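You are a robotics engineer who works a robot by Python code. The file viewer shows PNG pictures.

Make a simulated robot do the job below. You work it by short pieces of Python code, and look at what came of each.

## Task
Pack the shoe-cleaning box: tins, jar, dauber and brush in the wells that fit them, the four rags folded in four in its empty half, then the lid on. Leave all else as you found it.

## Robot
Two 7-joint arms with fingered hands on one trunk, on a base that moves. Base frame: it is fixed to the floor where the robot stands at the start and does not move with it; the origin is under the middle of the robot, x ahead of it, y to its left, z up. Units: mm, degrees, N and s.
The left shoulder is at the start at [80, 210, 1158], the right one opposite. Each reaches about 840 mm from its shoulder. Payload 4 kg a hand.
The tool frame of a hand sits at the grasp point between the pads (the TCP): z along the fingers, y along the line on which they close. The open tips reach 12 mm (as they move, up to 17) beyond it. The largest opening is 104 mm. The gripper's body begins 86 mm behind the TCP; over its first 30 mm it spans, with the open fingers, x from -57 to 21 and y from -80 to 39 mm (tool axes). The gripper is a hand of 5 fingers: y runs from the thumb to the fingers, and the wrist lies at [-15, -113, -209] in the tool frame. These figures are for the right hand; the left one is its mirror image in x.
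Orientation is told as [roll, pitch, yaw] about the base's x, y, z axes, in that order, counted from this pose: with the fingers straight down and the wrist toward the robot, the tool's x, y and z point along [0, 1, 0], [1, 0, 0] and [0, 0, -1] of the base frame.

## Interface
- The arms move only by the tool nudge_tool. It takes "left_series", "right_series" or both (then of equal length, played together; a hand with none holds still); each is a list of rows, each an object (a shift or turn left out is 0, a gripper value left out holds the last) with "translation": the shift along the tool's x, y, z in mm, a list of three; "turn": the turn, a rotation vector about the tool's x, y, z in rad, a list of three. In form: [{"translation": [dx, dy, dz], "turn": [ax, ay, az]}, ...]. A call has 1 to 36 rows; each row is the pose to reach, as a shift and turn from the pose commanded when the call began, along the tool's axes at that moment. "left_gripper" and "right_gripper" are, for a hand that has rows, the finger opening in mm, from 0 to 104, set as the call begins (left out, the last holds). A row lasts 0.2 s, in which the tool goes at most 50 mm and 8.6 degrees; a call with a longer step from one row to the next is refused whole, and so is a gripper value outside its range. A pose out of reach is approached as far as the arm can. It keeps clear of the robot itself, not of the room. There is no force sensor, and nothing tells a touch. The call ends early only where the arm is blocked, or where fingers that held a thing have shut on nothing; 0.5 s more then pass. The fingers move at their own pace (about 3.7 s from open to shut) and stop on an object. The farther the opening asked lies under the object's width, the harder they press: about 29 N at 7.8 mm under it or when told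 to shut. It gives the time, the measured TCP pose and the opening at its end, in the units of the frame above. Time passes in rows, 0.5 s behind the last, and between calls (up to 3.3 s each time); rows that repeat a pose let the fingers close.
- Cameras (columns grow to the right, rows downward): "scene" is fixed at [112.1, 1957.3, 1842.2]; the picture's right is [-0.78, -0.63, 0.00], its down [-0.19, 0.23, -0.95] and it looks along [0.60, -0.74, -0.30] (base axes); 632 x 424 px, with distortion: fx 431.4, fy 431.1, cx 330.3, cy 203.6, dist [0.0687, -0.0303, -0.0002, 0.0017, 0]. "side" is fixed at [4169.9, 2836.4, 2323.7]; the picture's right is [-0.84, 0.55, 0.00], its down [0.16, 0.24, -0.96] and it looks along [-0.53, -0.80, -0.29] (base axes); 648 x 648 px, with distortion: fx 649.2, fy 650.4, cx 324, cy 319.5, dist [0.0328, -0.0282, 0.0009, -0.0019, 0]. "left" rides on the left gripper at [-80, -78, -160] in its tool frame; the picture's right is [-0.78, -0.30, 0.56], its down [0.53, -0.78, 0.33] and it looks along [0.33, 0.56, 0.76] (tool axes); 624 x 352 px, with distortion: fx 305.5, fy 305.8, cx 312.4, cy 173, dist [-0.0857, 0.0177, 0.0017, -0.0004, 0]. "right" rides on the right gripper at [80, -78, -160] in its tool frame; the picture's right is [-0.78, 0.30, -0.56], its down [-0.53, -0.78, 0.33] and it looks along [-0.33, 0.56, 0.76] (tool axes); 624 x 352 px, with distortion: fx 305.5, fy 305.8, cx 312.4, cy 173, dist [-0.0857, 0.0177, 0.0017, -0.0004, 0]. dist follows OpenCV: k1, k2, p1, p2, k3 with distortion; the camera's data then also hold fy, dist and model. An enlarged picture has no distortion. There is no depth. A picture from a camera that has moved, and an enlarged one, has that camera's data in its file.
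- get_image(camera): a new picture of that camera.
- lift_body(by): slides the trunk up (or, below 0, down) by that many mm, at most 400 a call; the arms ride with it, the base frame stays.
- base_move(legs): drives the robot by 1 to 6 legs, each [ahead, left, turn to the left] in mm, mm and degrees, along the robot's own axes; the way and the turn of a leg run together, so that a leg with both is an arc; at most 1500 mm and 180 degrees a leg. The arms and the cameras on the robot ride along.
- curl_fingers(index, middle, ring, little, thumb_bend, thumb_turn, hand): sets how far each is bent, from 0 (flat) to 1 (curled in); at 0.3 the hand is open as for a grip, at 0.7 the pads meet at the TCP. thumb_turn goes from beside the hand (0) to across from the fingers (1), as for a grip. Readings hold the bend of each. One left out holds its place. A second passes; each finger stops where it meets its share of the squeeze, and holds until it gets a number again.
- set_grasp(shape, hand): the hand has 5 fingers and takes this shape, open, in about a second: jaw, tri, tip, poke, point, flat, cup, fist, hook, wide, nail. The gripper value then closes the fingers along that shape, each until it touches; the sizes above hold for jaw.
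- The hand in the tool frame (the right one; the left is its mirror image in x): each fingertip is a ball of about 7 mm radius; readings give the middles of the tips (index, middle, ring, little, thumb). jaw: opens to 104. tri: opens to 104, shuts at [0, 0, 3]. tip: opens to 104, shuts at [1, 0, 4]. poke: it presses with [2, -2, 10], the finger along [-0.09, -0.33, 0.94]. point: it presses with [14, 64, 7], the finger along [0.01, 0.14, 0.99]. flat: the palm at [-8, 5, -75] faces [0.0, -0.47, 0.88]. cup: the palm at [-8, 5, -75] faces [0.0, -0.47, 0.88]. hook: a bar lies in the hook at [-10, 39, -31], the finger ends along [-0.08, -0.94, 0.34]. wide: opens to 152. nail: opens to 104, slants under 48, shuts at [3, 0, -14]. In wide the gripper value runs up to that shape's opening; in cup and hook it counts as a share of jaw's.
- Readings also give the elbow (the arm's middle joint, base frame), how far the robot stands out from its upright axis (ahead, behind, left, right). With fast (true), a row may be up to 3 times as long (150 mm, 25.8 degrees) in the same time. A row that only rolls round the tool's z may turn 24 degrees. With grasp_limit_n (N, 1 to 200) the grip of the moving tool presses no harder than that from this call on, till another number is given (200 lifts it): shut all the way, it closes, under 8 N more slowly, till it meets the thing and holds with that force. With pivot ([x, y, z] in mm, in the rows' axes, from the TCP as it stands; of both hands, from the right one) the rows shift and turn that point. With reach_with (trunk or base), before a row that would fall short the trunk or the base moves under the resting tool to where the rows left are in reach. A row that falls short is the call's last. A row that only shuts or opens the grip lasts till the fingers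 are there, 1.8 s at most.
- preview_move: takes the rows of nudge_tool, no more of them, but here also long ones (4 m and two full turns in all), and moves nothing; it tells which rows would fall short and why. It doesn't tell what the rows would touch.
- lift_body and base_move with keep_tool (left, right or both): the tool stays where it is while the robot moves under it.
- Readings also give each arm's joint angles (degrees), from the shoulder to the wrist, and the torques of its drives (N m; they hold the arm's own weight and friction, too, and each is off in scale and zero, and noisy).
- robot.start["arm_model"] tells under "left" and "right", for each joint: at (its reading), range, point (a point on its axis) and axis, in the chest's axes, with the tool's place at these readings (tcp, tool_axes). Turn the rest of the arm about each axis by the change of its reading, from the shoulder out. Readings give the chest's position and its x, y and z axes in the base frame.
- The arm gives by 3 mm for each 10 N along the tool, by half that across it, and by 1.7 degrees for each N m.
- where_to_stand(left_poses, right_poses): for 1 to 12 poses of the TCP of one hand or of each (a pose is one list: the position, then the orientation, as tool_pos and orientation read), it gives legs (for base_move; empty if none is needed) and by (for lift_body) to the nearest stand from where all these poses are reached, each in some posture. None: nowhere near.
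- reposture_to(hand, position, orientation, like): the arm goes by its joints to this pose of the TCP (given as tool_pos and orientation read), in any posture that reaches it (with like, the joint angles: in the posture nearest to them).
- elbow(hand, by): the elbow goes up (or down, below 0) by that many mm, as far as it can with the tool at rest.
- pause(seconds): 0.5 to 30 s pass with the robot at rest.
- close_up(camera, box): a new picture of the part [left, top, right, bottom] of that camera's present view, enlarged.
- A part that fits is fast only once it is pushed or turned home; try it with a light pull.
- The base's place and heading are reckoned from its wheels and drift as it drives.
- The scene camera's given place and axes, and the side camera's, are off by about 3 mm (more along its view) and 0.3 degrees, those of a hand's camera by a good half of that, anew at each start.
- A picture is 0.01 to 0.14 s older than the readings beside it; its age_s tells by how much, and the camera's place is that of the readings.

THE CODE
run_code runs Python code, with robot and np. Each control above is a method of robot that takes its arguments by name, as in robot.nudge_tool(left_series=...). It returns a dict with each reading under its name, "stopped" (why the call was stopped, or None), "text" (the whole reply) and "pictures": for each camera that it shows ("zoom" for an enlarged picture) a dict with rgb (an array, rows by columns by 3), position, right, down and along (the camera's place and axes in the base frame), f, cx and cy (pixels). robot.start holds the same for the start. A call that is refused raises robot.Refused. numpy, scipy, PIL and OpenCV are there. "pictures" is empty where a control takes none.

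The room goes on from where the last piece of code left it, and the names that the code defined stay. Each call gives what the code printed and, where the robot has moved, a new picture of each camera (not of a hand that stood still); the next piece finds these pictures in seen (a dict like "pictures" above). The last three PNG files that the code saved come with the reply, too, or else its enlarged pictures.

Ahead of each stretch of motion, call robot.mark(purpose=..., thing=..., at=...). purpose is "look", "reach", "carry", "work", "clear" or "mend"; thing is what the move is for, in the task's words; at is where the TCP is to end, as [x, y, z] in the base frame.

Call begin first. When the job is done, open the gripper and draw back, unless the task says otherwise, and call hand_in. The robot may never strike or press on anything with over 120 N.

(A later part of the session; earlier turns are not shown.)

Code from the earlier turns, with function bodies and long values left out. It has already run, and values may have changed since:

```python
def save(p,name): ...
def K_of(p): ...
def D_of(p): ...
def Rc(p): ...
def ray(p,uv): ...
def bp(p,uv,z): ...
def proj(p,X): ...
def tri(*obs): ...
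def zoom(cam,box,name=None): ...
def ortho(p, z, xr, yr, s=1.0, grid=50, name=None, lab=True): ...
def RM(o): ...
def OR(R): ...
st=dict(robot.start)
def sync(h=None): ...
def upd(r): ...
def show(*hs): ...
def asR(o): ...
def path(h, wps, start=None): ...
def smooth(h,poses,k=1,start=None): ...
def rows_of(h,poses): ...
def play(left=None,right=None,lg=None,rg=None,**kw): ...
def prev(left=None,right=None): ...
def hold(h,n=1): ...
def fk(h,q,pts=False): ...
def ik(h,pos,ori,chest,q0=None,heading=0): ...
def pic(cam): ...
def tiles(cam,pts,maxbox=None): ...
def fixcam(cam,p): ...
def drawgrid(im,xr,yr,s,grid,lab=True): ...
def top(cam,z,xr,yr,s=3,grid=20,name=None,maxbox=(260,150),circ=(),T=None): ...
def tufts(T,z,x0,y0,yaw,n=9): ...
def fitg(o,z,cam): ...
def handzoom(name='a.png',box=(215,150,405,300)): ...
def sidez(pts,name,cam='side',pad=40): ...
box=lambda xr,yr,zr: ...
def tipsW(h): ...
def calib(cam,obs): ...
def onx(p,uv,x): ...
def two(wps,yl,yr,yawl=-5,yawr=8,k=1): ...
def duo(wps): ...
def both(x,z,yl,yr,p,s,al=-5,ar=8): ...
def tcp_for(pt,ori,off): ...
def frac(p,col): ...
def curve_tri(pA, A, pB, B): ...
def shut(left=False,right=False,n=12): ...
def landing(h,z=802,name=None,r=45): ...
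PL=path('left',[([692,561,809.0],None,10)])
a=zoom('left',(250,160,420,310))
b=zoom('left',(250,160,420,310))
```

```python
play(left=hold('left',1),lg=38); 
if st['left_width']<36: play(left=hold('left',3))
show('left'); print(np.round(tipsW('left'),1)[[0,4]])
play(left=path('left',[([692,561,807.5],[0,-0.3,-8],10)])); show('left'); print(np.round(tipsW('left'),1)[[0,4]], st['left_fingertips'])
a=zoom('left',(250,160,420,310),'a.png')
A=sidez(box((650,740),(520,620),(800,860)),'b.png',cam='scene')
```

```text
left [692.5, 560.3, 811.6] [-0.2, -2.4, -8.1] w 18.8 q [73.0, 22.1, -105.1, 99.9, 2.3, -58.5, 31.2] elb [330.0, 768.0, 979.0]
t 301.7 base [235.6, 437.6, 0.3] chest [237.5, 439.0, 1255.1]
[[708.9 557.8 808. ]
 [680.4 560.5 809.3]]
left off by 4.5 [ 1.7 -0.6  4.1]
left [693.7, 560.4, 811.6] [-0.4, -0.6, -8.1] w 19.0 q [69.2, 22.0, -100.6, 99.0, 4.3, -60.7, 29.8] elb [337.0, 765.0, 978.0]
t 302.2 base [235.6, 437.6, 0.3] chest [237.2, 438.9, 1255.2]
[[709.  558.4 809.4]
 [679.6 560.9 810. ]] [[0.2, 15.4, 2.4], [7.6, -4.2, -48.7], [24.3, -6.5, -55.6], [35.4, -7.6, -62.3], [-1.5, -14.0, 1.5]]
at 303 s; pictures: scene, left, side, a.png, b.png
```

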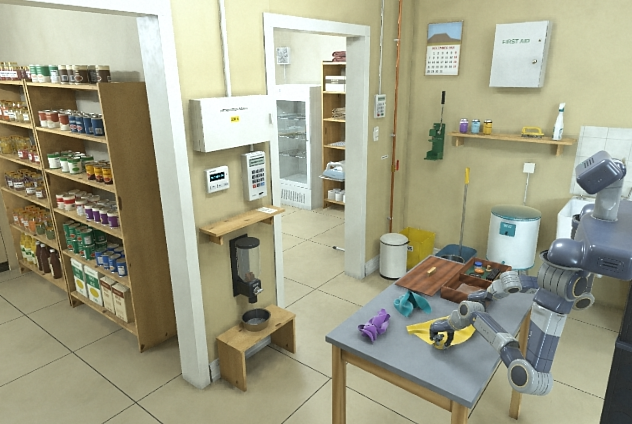

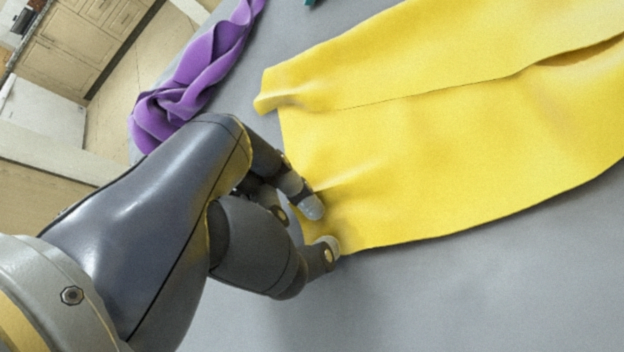

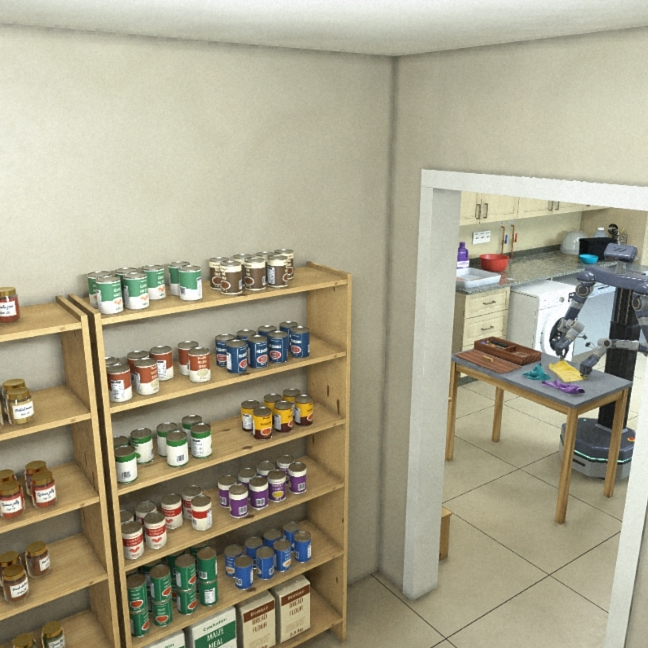

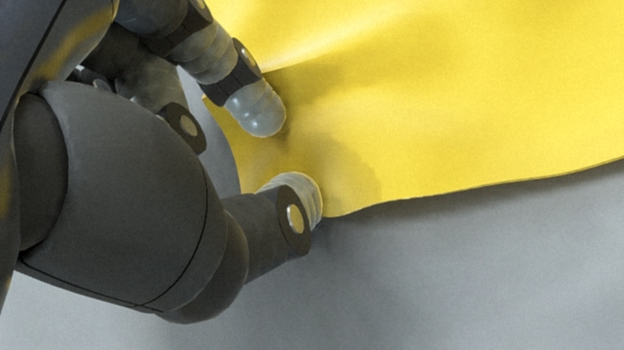

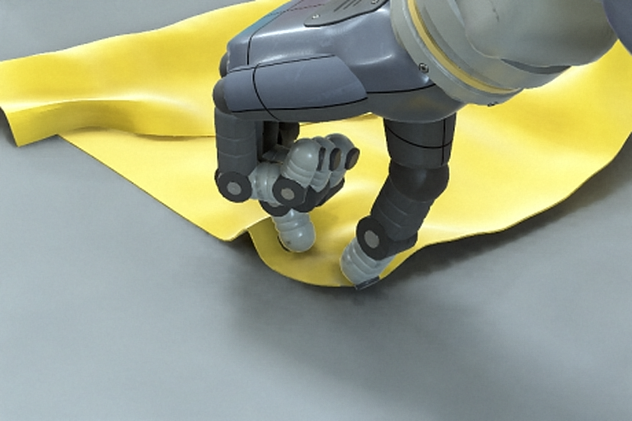

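```python
play(left=path('left',[([695,560,828],[0,-0.5,-8],8)]),lg=36); show('left')
print(np.round(tipsW('left'),1)[[0,4]], st['left_fingertips'])
landing('left',name='a.png',r=60)
A=sidez(box((650,740),(520,620),(800,860)),'b.png',cam='scene')
```

```text
left [695.3, 559.5, 828.6] [-0.3, -0.2, -8.1] w 34.8 q [65.9, 22.5, -96.8, 101.3, 5.5, -64.4, 29.2] elb [344.0, 765.0, 979.0]
t 307.0 base [235.6, 437.6, 0.3] chest [237.9, 439.2, 1255.1]
[[720.2 555.6 825.8]
 [669.7 563.  825. ]] [[-0.3, 25.2, 2.9], [7.7, -2.9, -46.8], [24.2, -7.1, -55.9], [35.8, -7.8, -61.4], [-0.1, -25.9, 3.5]]
at 308 s; pictures: scene, left, side, a.png, b.png
```

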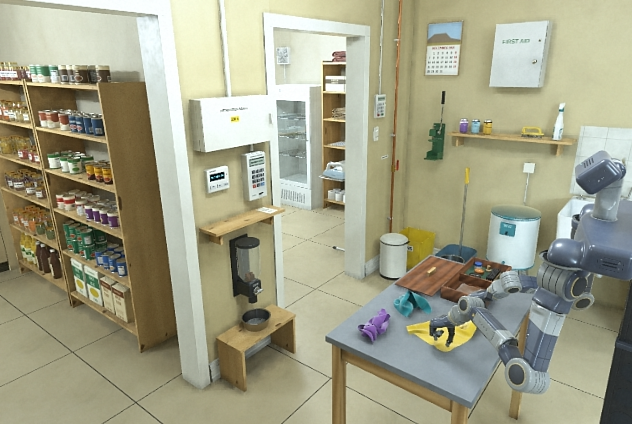

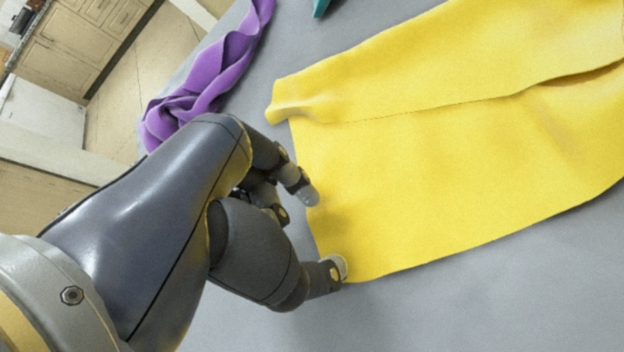

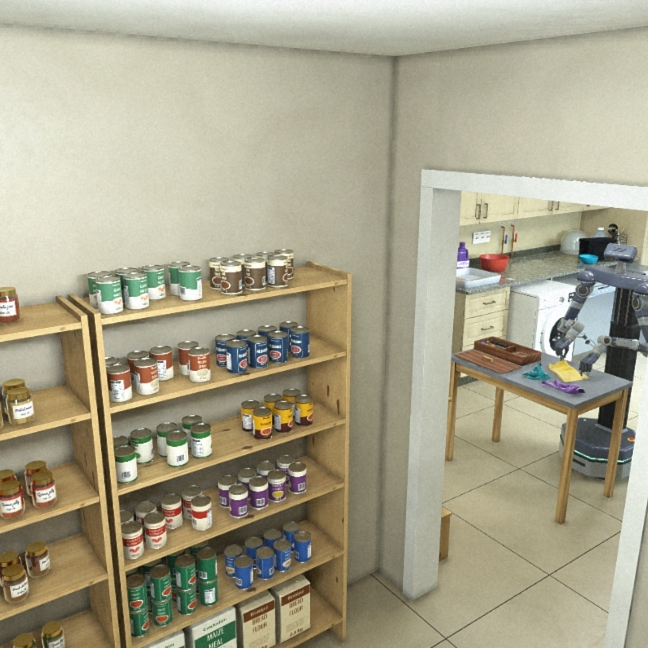

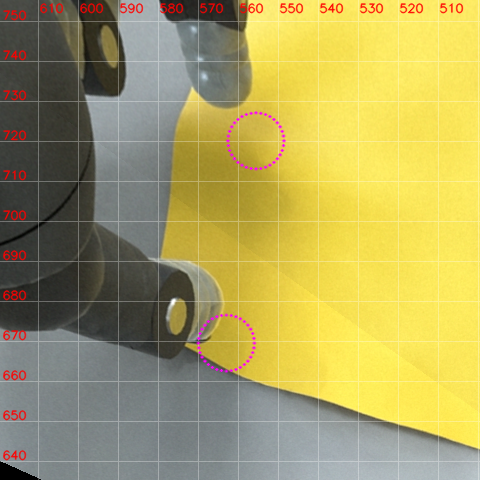

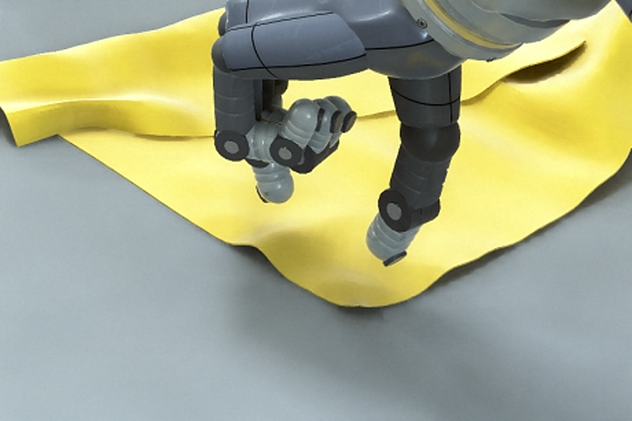

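```python
play(left=path('left',[([702,561,807.5],[0,1.2,-8],10)])); show('left'); print(np.round(tipsW('left'),1)[[0,4]], st['left_fingertips'][0],st['left_fingertips'][4])
a=zoom('left',(250,160,420,310))
shut(left=True,n=18); show('left'); print(np.round(tipsW('left'),1)[[0,4]])
b=zoom('left',(250,160,420,310))
save(np.vstack([a['rgb'],b['rgb']]),'a.png')
A=sidez(box((650,740),(520,620),(800,860)),'b.png',cam='scene')
```

```text
left off by 4.8 [ 1.4 -1.4  4.4]
left [703.4, 559.6, 811.9] [-0.1, 0.7, -8.2] w 35.5 q [61.9, 22.8, -93.5, 96.7, 6.1, -62.3, 29.1] elb [352.0, 762.0, 979.0]
t 309.8 base [235.6, 437.6, 0.3] chest [236.7, 438.8, 1255.2]
[[724.1 556.4 808.5]
 [677.7 563.2 808.7]] [-0.2, 21.0, 3.1] [-0.1, -25.9, 3.5]
left off by 5.8 [ 0.7 -3.3  4.7]
left [702.7, 557.7, 812.2] [-0.3, 1.1, -8.2] w 0.0 q [61.4, 22.9, -93.2, 96.8, 6.5, -62.8, 29.2] elb [353.0, 762.0, 979.0]
t 312.4 base [235.6, 437.6, 0.3] chest [237.2, 438.2, 1255.1]
[[705.7 554.8 807.9]
 [697.6 560.1 808. ]]
at 313 s; pictures: scene, left, side, a.png, b.png
```

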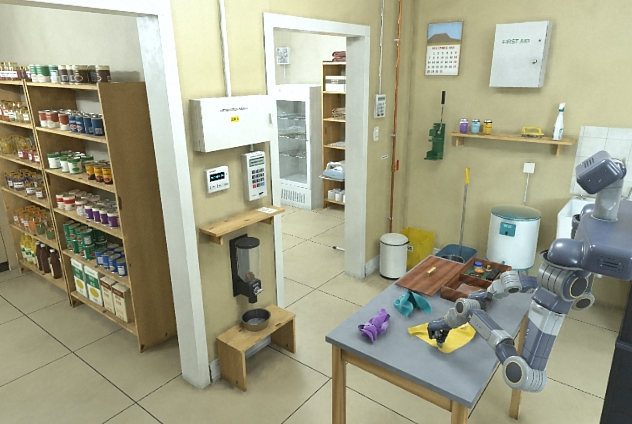

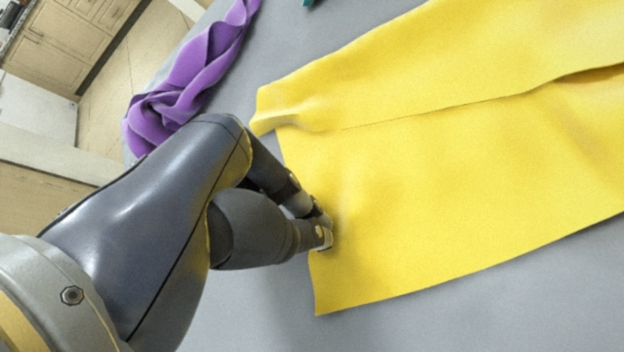

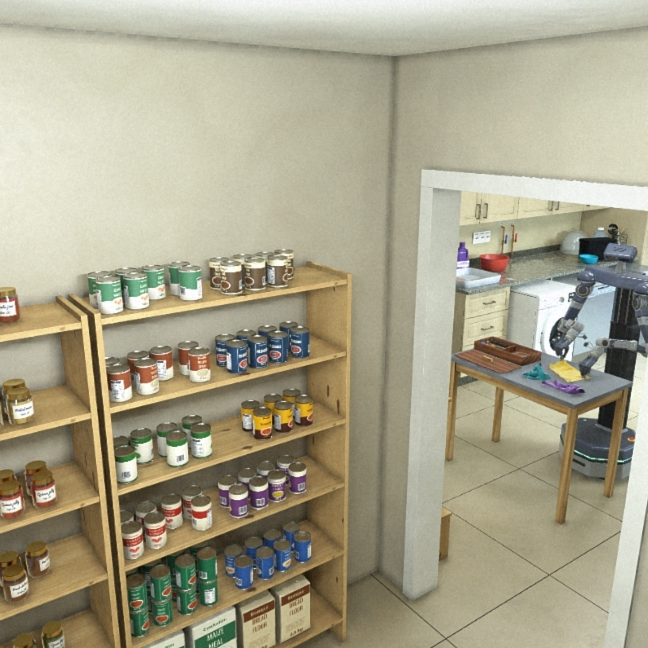

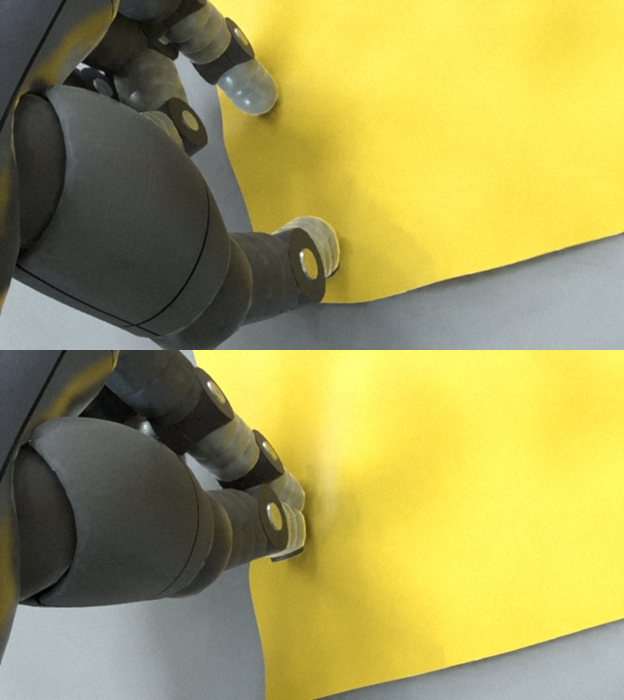

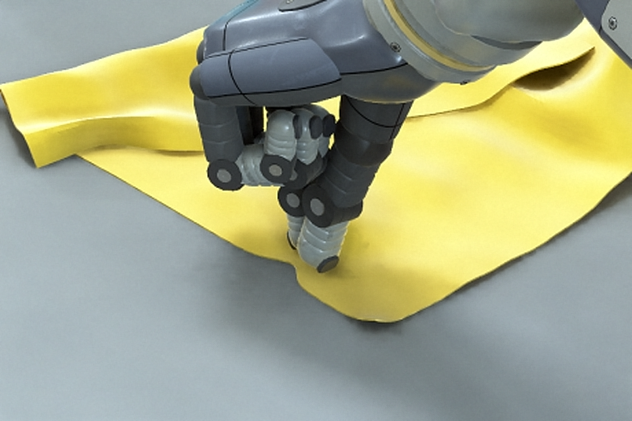

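```python
A=sidez(box((680,720),(540,580),(800,830)),'a.png',cam='scene',pad=10)
B=sidez(box((680,720),(540,580),(800,830)),'b.png',cam='side',pad=10)
C=zoom('left',(290,190,370,280),'c.png')
print(st['left_fingertips'],st['left_bend'])
```

```text
[[-2.4, 3.5, 4.2], [8.2, -2.4, -52.2], [25.1, -6.4, -59.9], [35.8, -6.5, -66.3], [1.7, -5.3, 4.3]] [0.7, 0.96, 0.98, 0.99, 0.7, 1.0]
at 313 s; pictures: a.png, b.png, c.png
```

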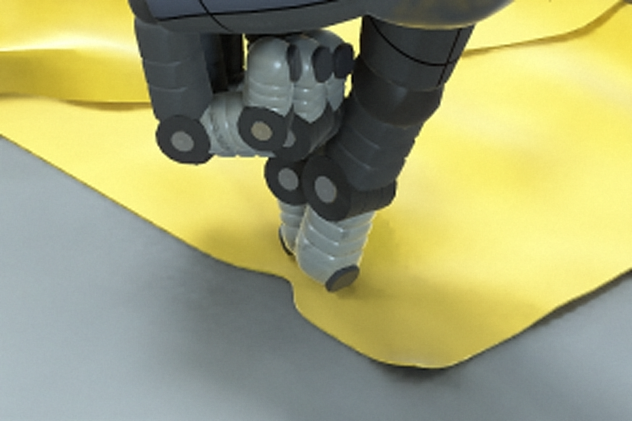

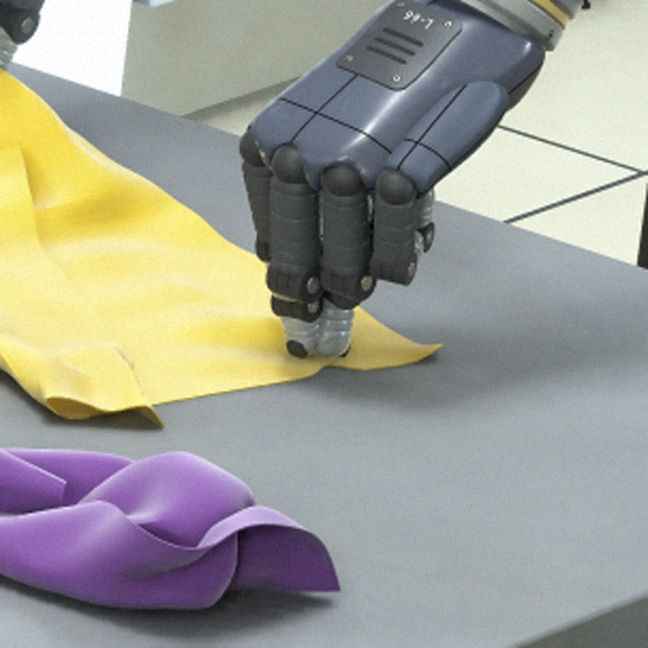

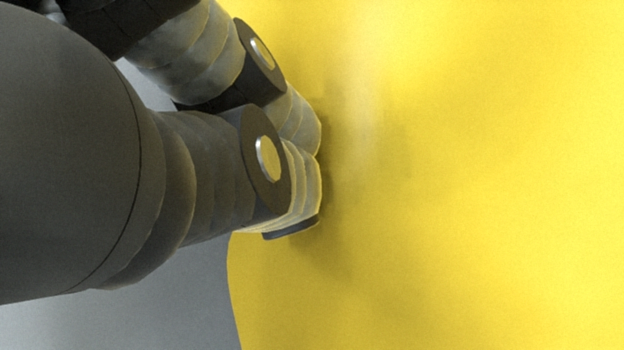

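```python
A=sidez(box((640,700),(545,595),(800,825)),'a.png',cam='scene',pad=10)
B=sidez(box((640,700),(545,595),(800,825)),'b.png',cam='side',pad=10)
C=zoom('left',(290,240,400,340),'c.png')
```

```text
at 313 s; pictures: a.png, b.png, c.png
```

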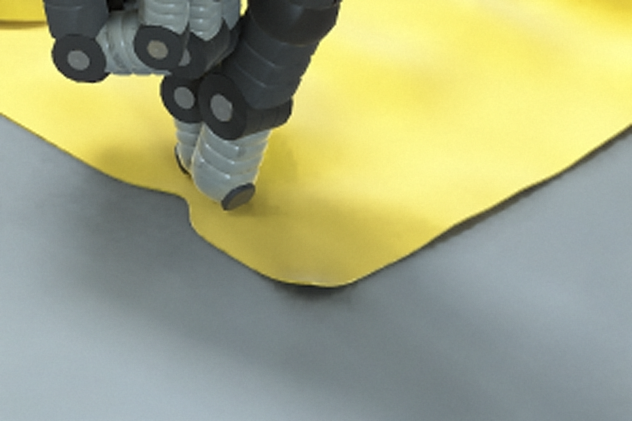

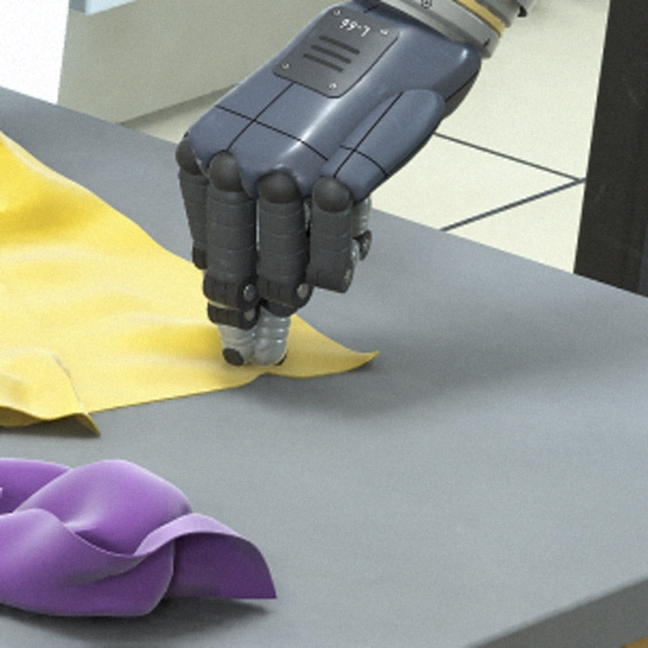

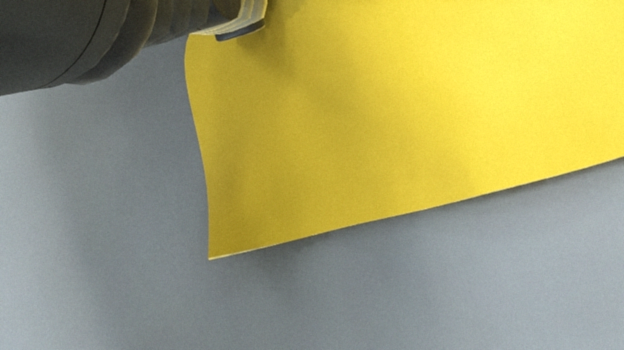

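```python
print(tri((A,(322,286)),(B,(379,352)),(C,(208,260))))
print(tri((A,(322,286)),(C,(208,260))),tri((B,(379,352)),(C,(208,260))))
print('ref thumb nail',tri((A,(238,197)),(C,(241,30))))
for uv in [(208,260),(300,238),(400,213),(600,163),(203,150),(186,70)]: print(bp(C,uv,802).round(1))
```

```text
(array([661.1, 587.4, 806.5]), [2.2, 1.4, 1.5])
(array([661.1, 588.2, 805.7]), [1.7, 1.7]) (array([662.2, 587.2, 807.9]), [0.2, 0.2])
ref thumb nail (array([693.9, 564.1, 802.7]), [0.6, 0.6])
[663.7 590.9 802. ]
[657.9 572.5 802. ]
[652.2 554.2 802. ]
[642.2 522.1 802. ]
[680.5 582.6 802. ]
[695.3 578.7 802. ]
at 313 s; pictures: none, as the robot has not moved
```

```python
d=np.array([np.cos(np.radians(-50)),np.sin(np.radians(-50))]); t=np.array([661.5,587.5])+19*d
PL=path('left',[([702,560,826],None,8)])
play(left=PL)
a=zoom('left',(250,160,420,340),'b.png')
PL=path('left',[([t[0],t[1],827],[0,-1.2,-50],10)])
play(left=PL,lg=44); show('left')
print(np.round(tipsW('left'),1)[[0,4]])
landing('left',name='a.png',r=50)
```

```text
left [674.5, 573.5, 827.9] [-0.3, -1.4, -49.8] w 43.5 q [69.4, 45.5, -104.5, 97.0, 55.9, -47.8, -19.3] elb [373.0, 860.0, 1048.0]
t 315.8 base [235.6, 437.6, 0.3] chest [238.0, 439.7, 1255.2]
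[[692.7 551.9 824.7]
 [655.1 596.8 824.6]]
at 316 s; pictures: scene, left, side, b.png, a.png
```

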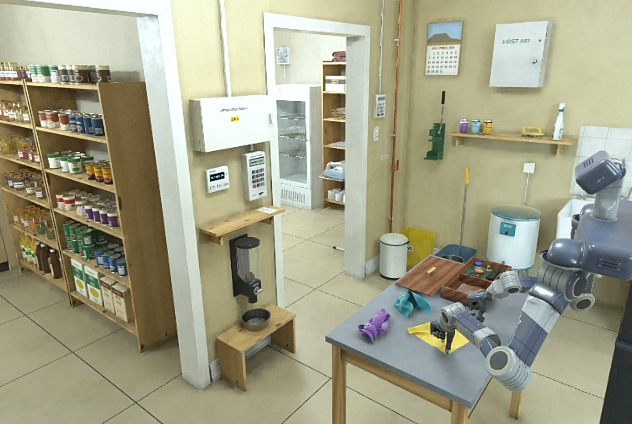

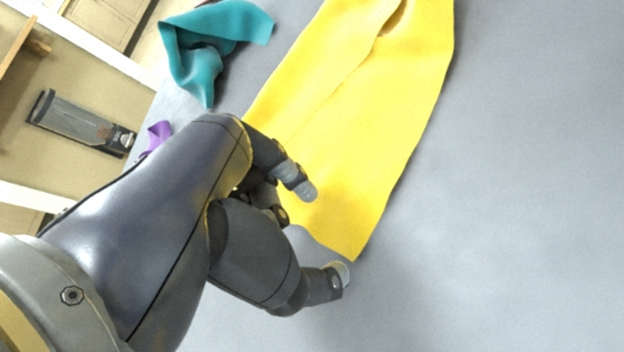

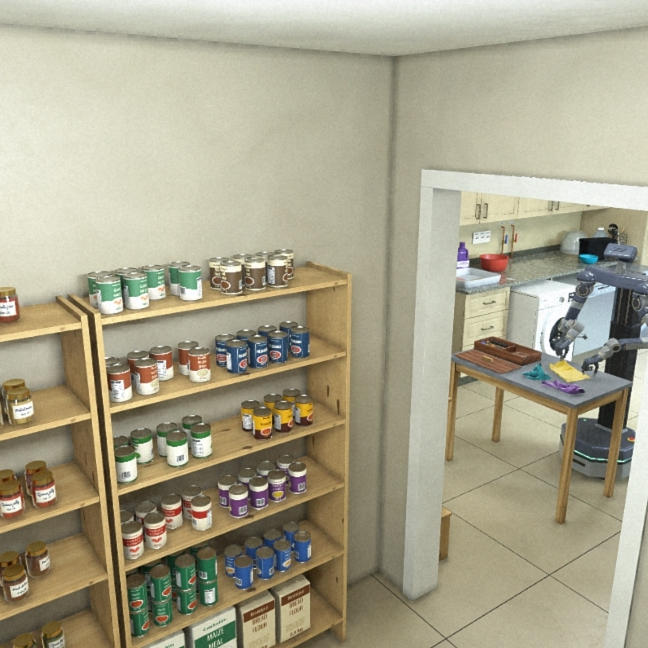

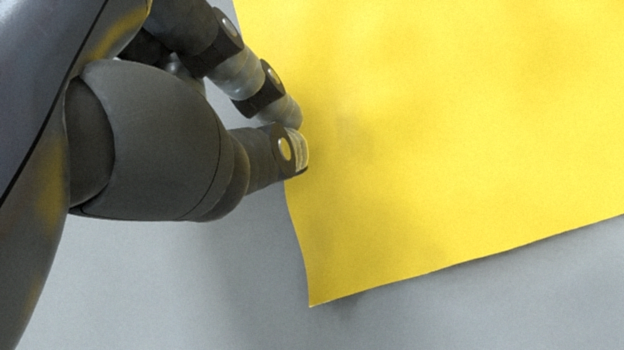

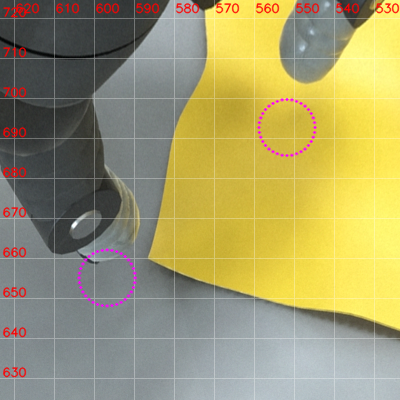

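```python
play(left=path('left',[([671.5,569.5,809.0],None,10)])); show('left'); print(np.round(tipsW('left'),1)[[0,4]], st['left_fingertips'][0],st['left_fingertips'][4])
a=zoom('left',(250,160,420,310))
shut(left=True,n=14); show('left'); print(np.round(tipsW('left'),1)[[0,4]])
b=zoom('left',(250,160,420,310))
save(np.vstack([a['rgb'],b['rgb']]),'a.png')
A=sidez(box((640,710),(540,600),(800,830)),'b.png',cam='scene',pad=10)
B=sidez(box((640,710),(540,600),(800,830)),'c.png',cam='side',pad=10)
```

```text
left [671.4, 569.3, 812.3] [-0.2, -1.3, -49.8] w 43.9 q [69.5, 43.7, -106.0, 95.1, 54.4, -46.1, -19.9] elb [370.0, 854.0, 1042.0]
t 316.6 base [235.6, 437.6, 0.3] chest [237.1, 439.4, 1255.3]
[[689.6 547.7 809. ]
 [653.2 593.7 808.1]] [0.0, 28.2, 3.9] [1.9, -30.5, 3.5]
left off by 4.6 [-0.3  0.5  4.6]
left [671.2, 570.0, 813.6] [-0.2, -1.0, -49.8] w 0.0 q [69.2, 43.9, -105.7, 95.2, 54.5, -46.5, -19.6] elb [371.0, 854.0, 1043.0]
t 319.1 base [235.6, 437.6, 0.3] chest [236.2, 439.8, 1255.2]
[[669.8 569.  811. ]
 [663.6 580.9 809.2]]
at 320 s; pictures: scene, left, side, a.png, b.png, c.png
```

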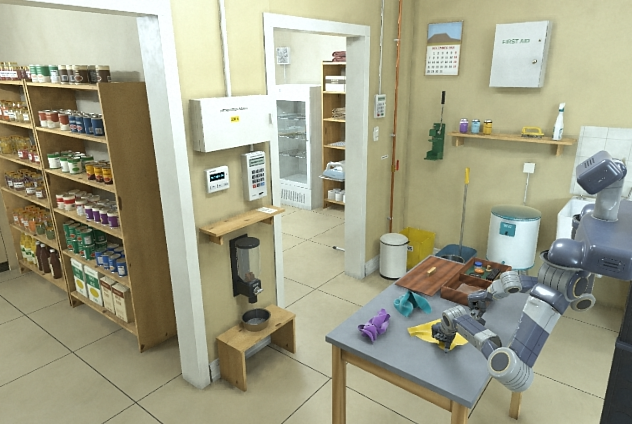

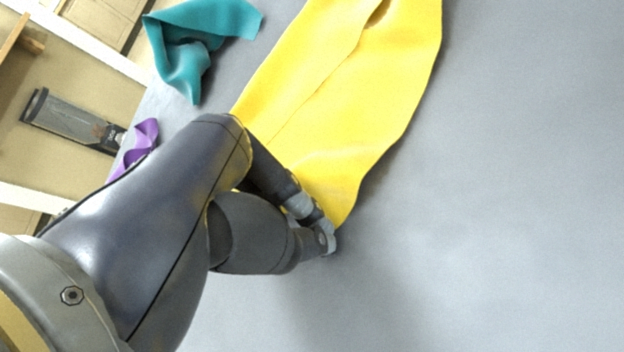

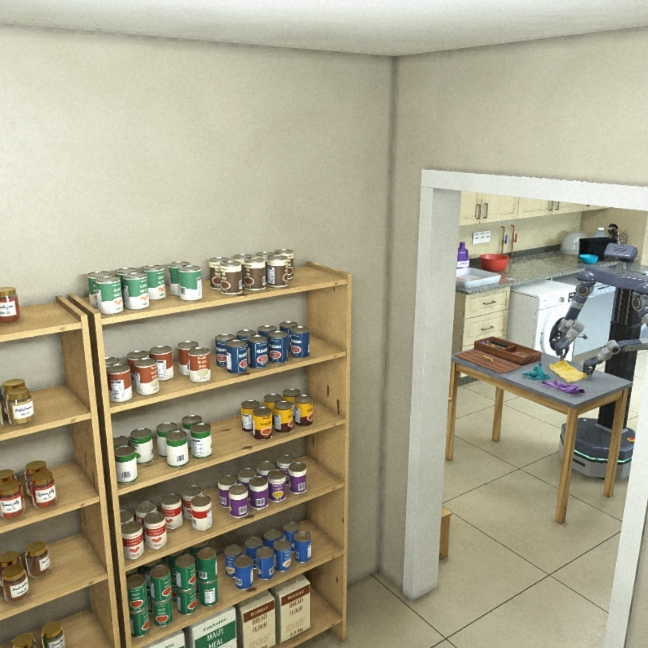

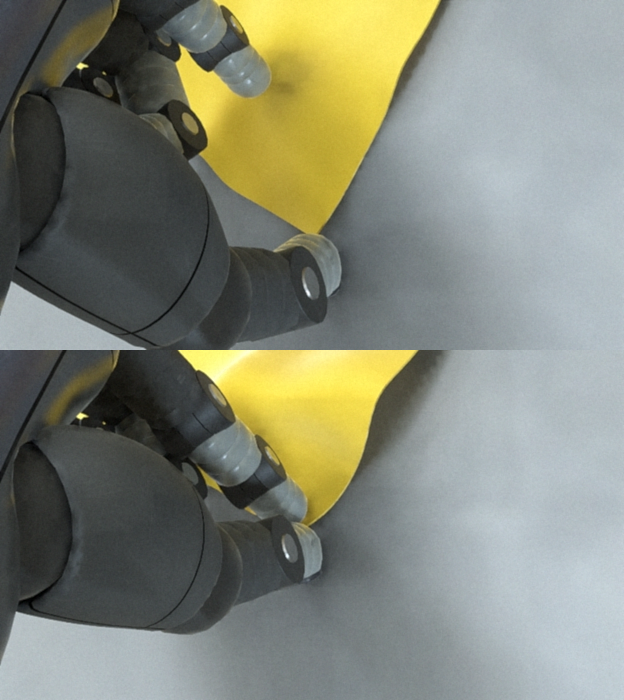

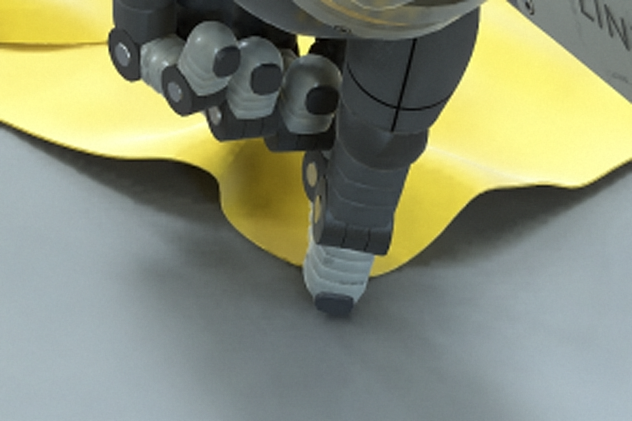

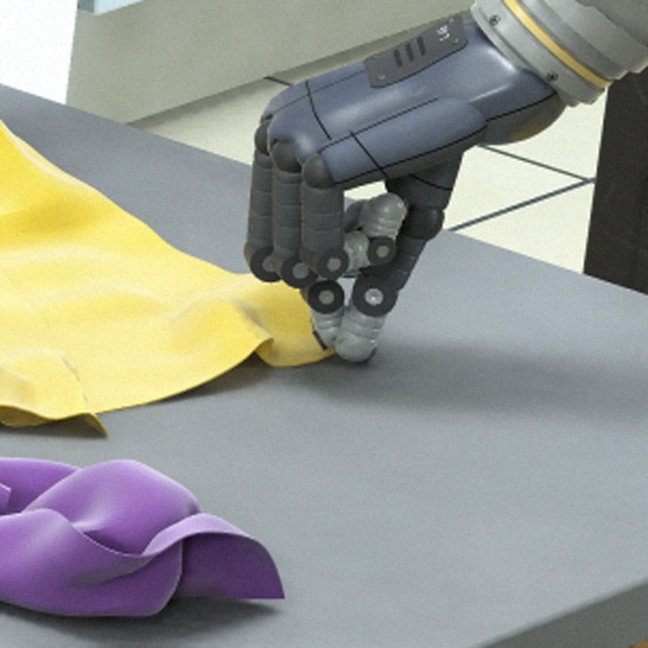

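```python
robot.mark(purpose='work',thing='yellow rag',at=[640,565,1075])
play(left=path('left',[([672,568,850],[0,-3,-42],12)])); show('left'); print(st['left_fingertips'][0],st['left_fingertips'][4])
handzoom('a.png')
B=sidez(box((620,740),(330,600),(800,870)),'c.png',cam='side',pad=10)
```

```text
left [671.7, 566.8, 850.0] [-0.3, -2.9, -42.0] w 0.0 q [73.1, 41.5, -104.3, 103.5, 45.0, -51.1, -7.5] elb [354.0, 849.0, 1034.0]
t 322.0 base [235.6, 437.6, 0.3] chest [237.9, 439.5, 1255.2]
[-3.5, 4.1, 3.9] [2.0, -6.7, 2.8]
at 323 s; pictures: scene, left, side, a.png, c.png
```

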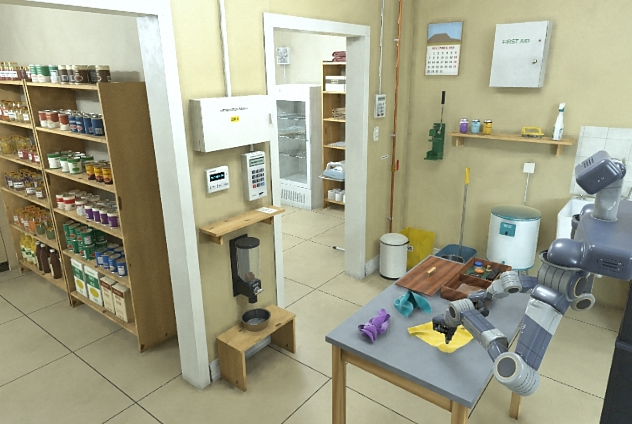

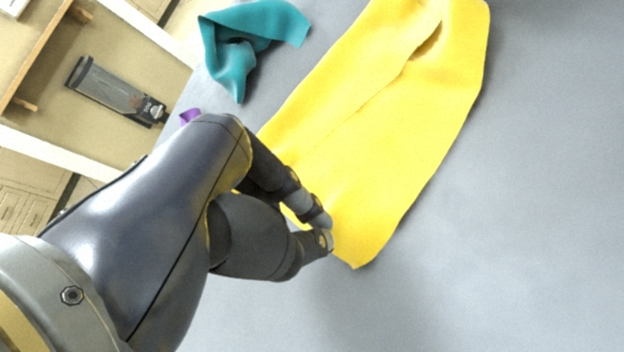

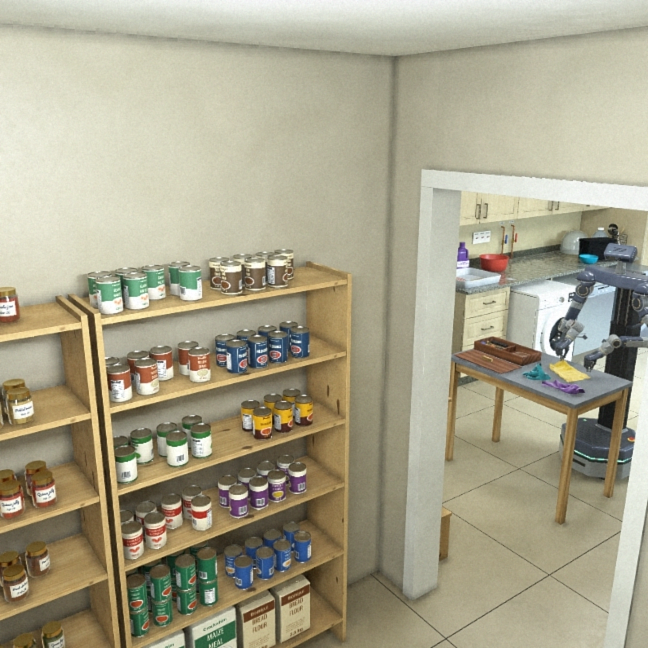

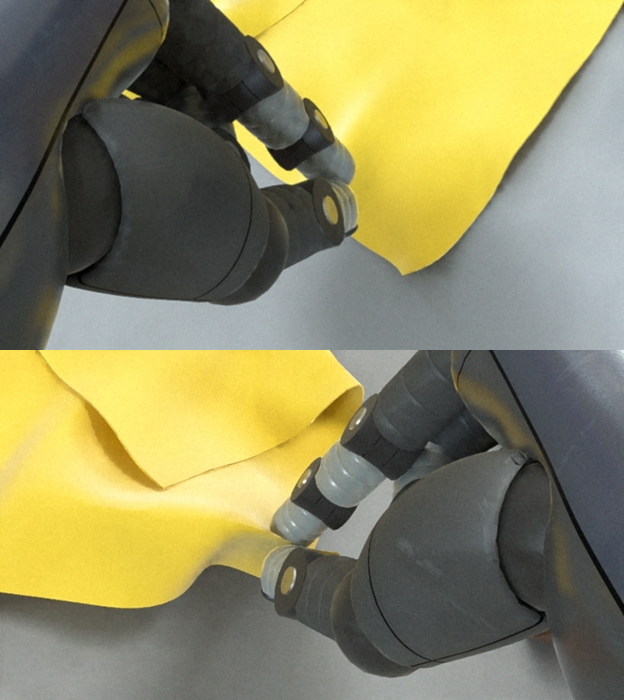

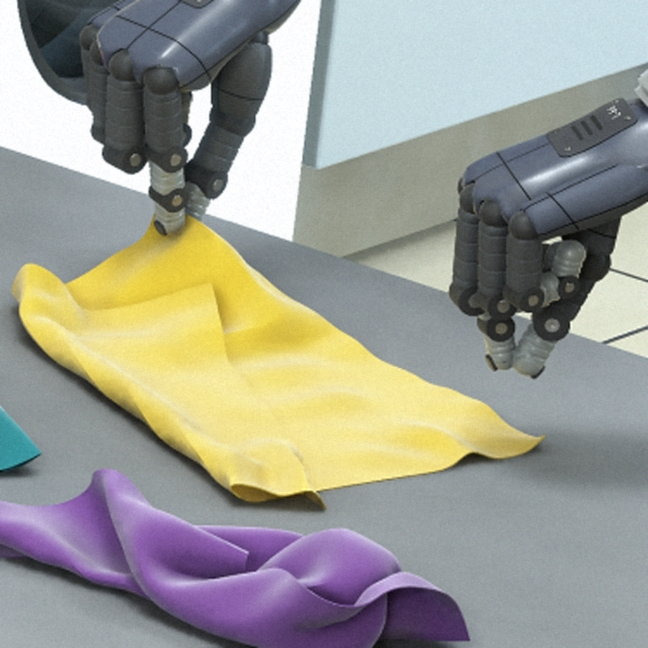

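```python
A=sidez(box((640,740),(500,600),(800,825)),'a.png',cam='scene',pad=10)
B=sidez(box((640,740),(500,600),(800,825)),'b.png',cam='side',pad=10)
im=top('left',803,(630,750),(490,610),s=5,grid=10,name='c.png')
```

```text
at 323 s; pictures: a.png, b.png, c.png
```

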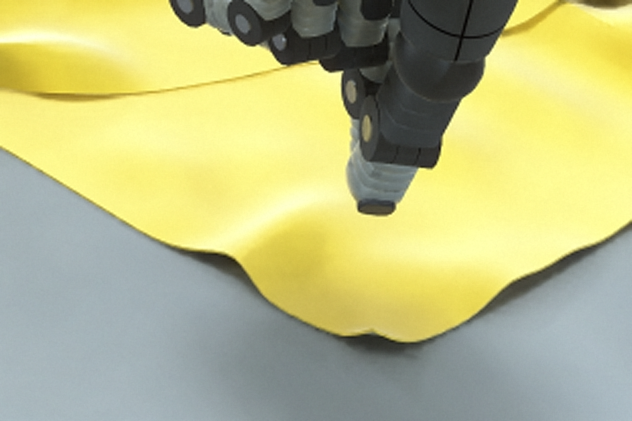

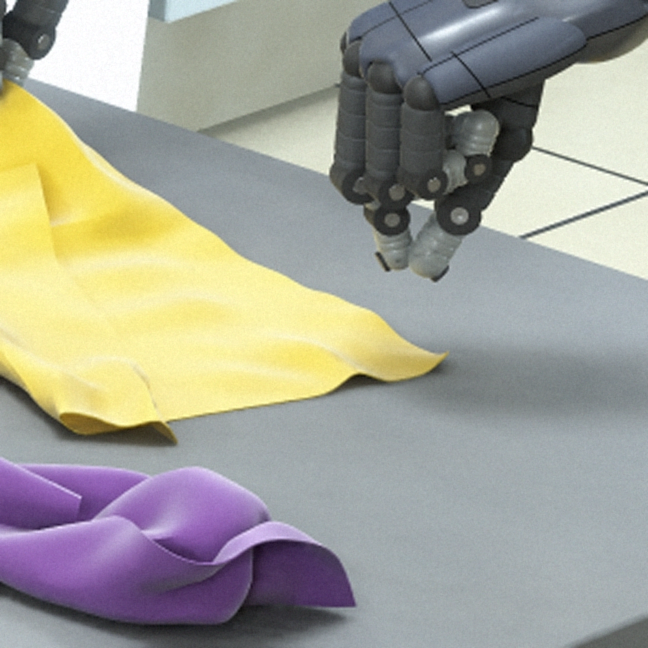

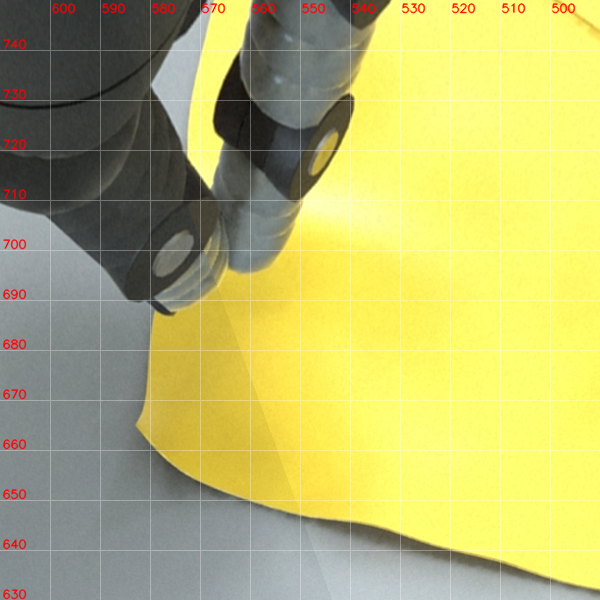

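```python
L=pic('left'); uv=proj(L,np.array([[665,583,803.]]))[0]
print('tip',tri((A,(371,330)),(B,(448,352)),(L,uv)),tri((B,(448,352)),(L,uv)),tri((A,(371,330)),(L,uv)))
print('mouth',tri((A,(228,255)),(B,(358,373))))
print('foot',tri((A,(172,246)),(B,(318,397))),tri((A,(340,336)),(B,(410,378))))
```

```text
tip (array([662. , 582.7, 808.2]), [1.6, 1.4, 0.3]) (array([661.7, 582.2, 809.3]), [0.3, 0.3]) (array([662.6, 582.7, 806.3]), [0.5, 0.5])
mouth (array([706.7, 574. , 806. ]), [1.6, 1.6])
foot (array([724.6, 569.6, 798.3]), [1.6, 1.6]) (array([673.2, 575.2, 796.8]), [1.7, 1.7])
at 323 s; pictures: none, as the robot has not moved
```

```python
robot.mark(purpose='mend',thing='yellow rag',at=[668,575,812])
play(left=path('left',[([668,575.5,830],[0,1.5,-52],5,4)]),lg=30); show('left')
a=landing('left',r=45)
play(left=path('left',[([668,575.5,808.8],None,11)])); show('left'); print(np.round(tipsW('left'),1)[[0,4]], st['left_fingertips'][0],st['left_fingertips'][4])
save(a,'a.png')
B=sidez(box((640,710),(540,600),(800,830)),'c.png',cam='side',pad=10)
b=zoom('left',(250,160,420,310),'b.png')
```

```text
left [667.9, 574.9, 830.1] [-0.3, 1.3, -52.0] w 31.2 q [67.4, 47.2, -103.8, 97.5, 57.0, -50.9, -19.1] elb [382.0, 863.0, 1054.0]
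t 324.3 base [235.6, 437.6, 0.3] chest [238.0, 439.5, 1254.4]
left off by 4.3 [ 0.2 -2.1  3.7]
left [668.2, 573.4, 812.5] [-0.3, 0.7, -52.0] w 31.2 q [67.9, 45.5, -105.4, 94.8, 56.6, -48.1, -21.3] elb [378.0, 858.0, 1048.0]
t 325.1 base [235.6, 437.6, 0.3] chest [237.1, 439.3, 1254.6]
[[682.  556.7 808.5]
 [653.2 592.1 810.5]] [0.6, 21.7, 3.7] [-0.3, -24.0, 2.3]
at 325 s; pictures: scene, left, side, a.png, c.png, b.png
```

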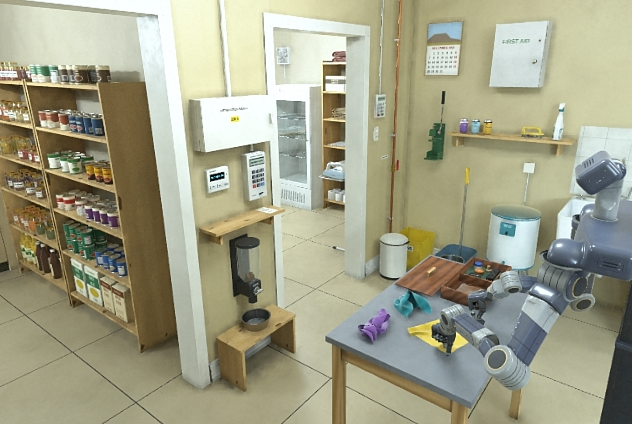

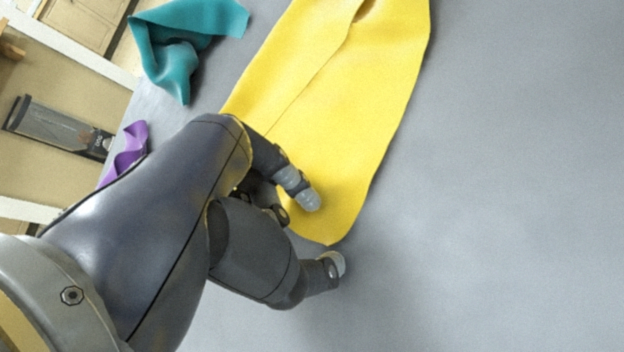

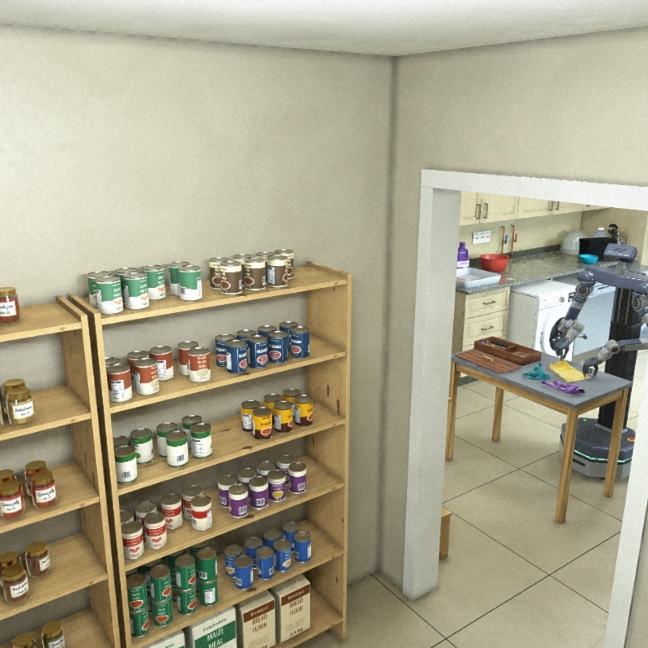

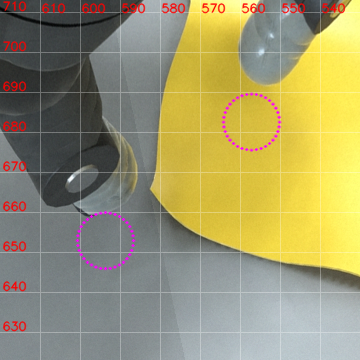

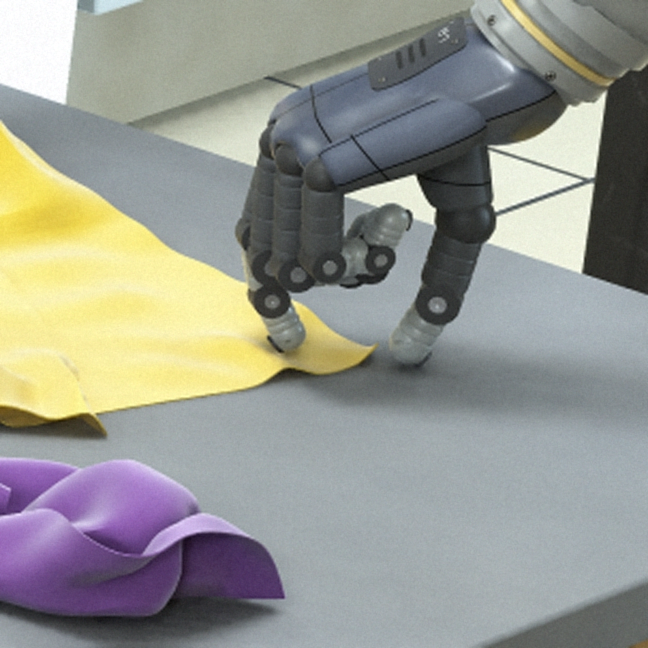

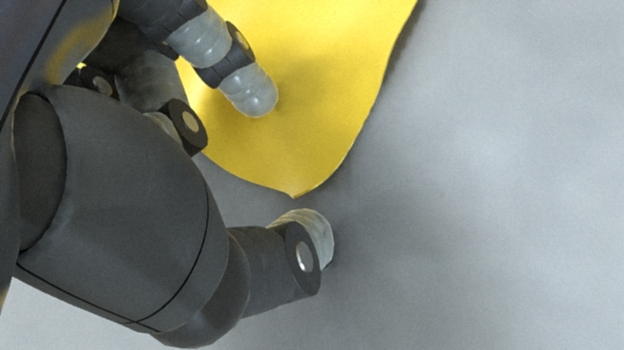

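```python
shut(left=True,n=14); show('left'); print(np.round(tipsW('left'),1)[[0,4]])
B0=sidez(box((640,710),(540,600),(800,830)),'b.png',cam='side',pad=10)
robot.mark(purpose='work',thing='yellow rag',at=[640,565,1075])
play(left=path('left',[([670,572,850],[0,-2,-42],12)])); show('left'); print(st['left_fingertips'][0],st['left_fingertips'][4])
handzoom('a.png')
B=sidez(box((620,740),(330,600),(800,870)),'c.png',cam='side',pad=10)
```

```text
left [666.6, 573.2, 811.0] [-0.4, 1.5, -52.0] w 0.0 q [67.3, 45.5, -105.2, 94.7, 56.2, -48.8, -20.6] elb [380.0, 858.0, 1048.0]
t 327.4 base [235.6, 437.6, 0.3] chest [236.9, 439.3, 1254.4]
[[662.5 571.3 809.4]
 [669.8 580.4 808.2]]
left [670.3, 570.8, 850.4] [-0.4, -2.1, -41.7] w 0.0 q [72.9, 42.3, -104.1, 103.8, 45.3, -52.1, -6.7] elb [356.0, 852.0, 1036.0]
t 328.9 base [235.6, 437.6, 0.3] chest [237.8, 439.5, 1254.4]
[-3.3, -4.1, 0.6] [6.5, 0.8, 1.0]
at 329 s; pictures: scene, left, side, b.png, a.png, c.png
```

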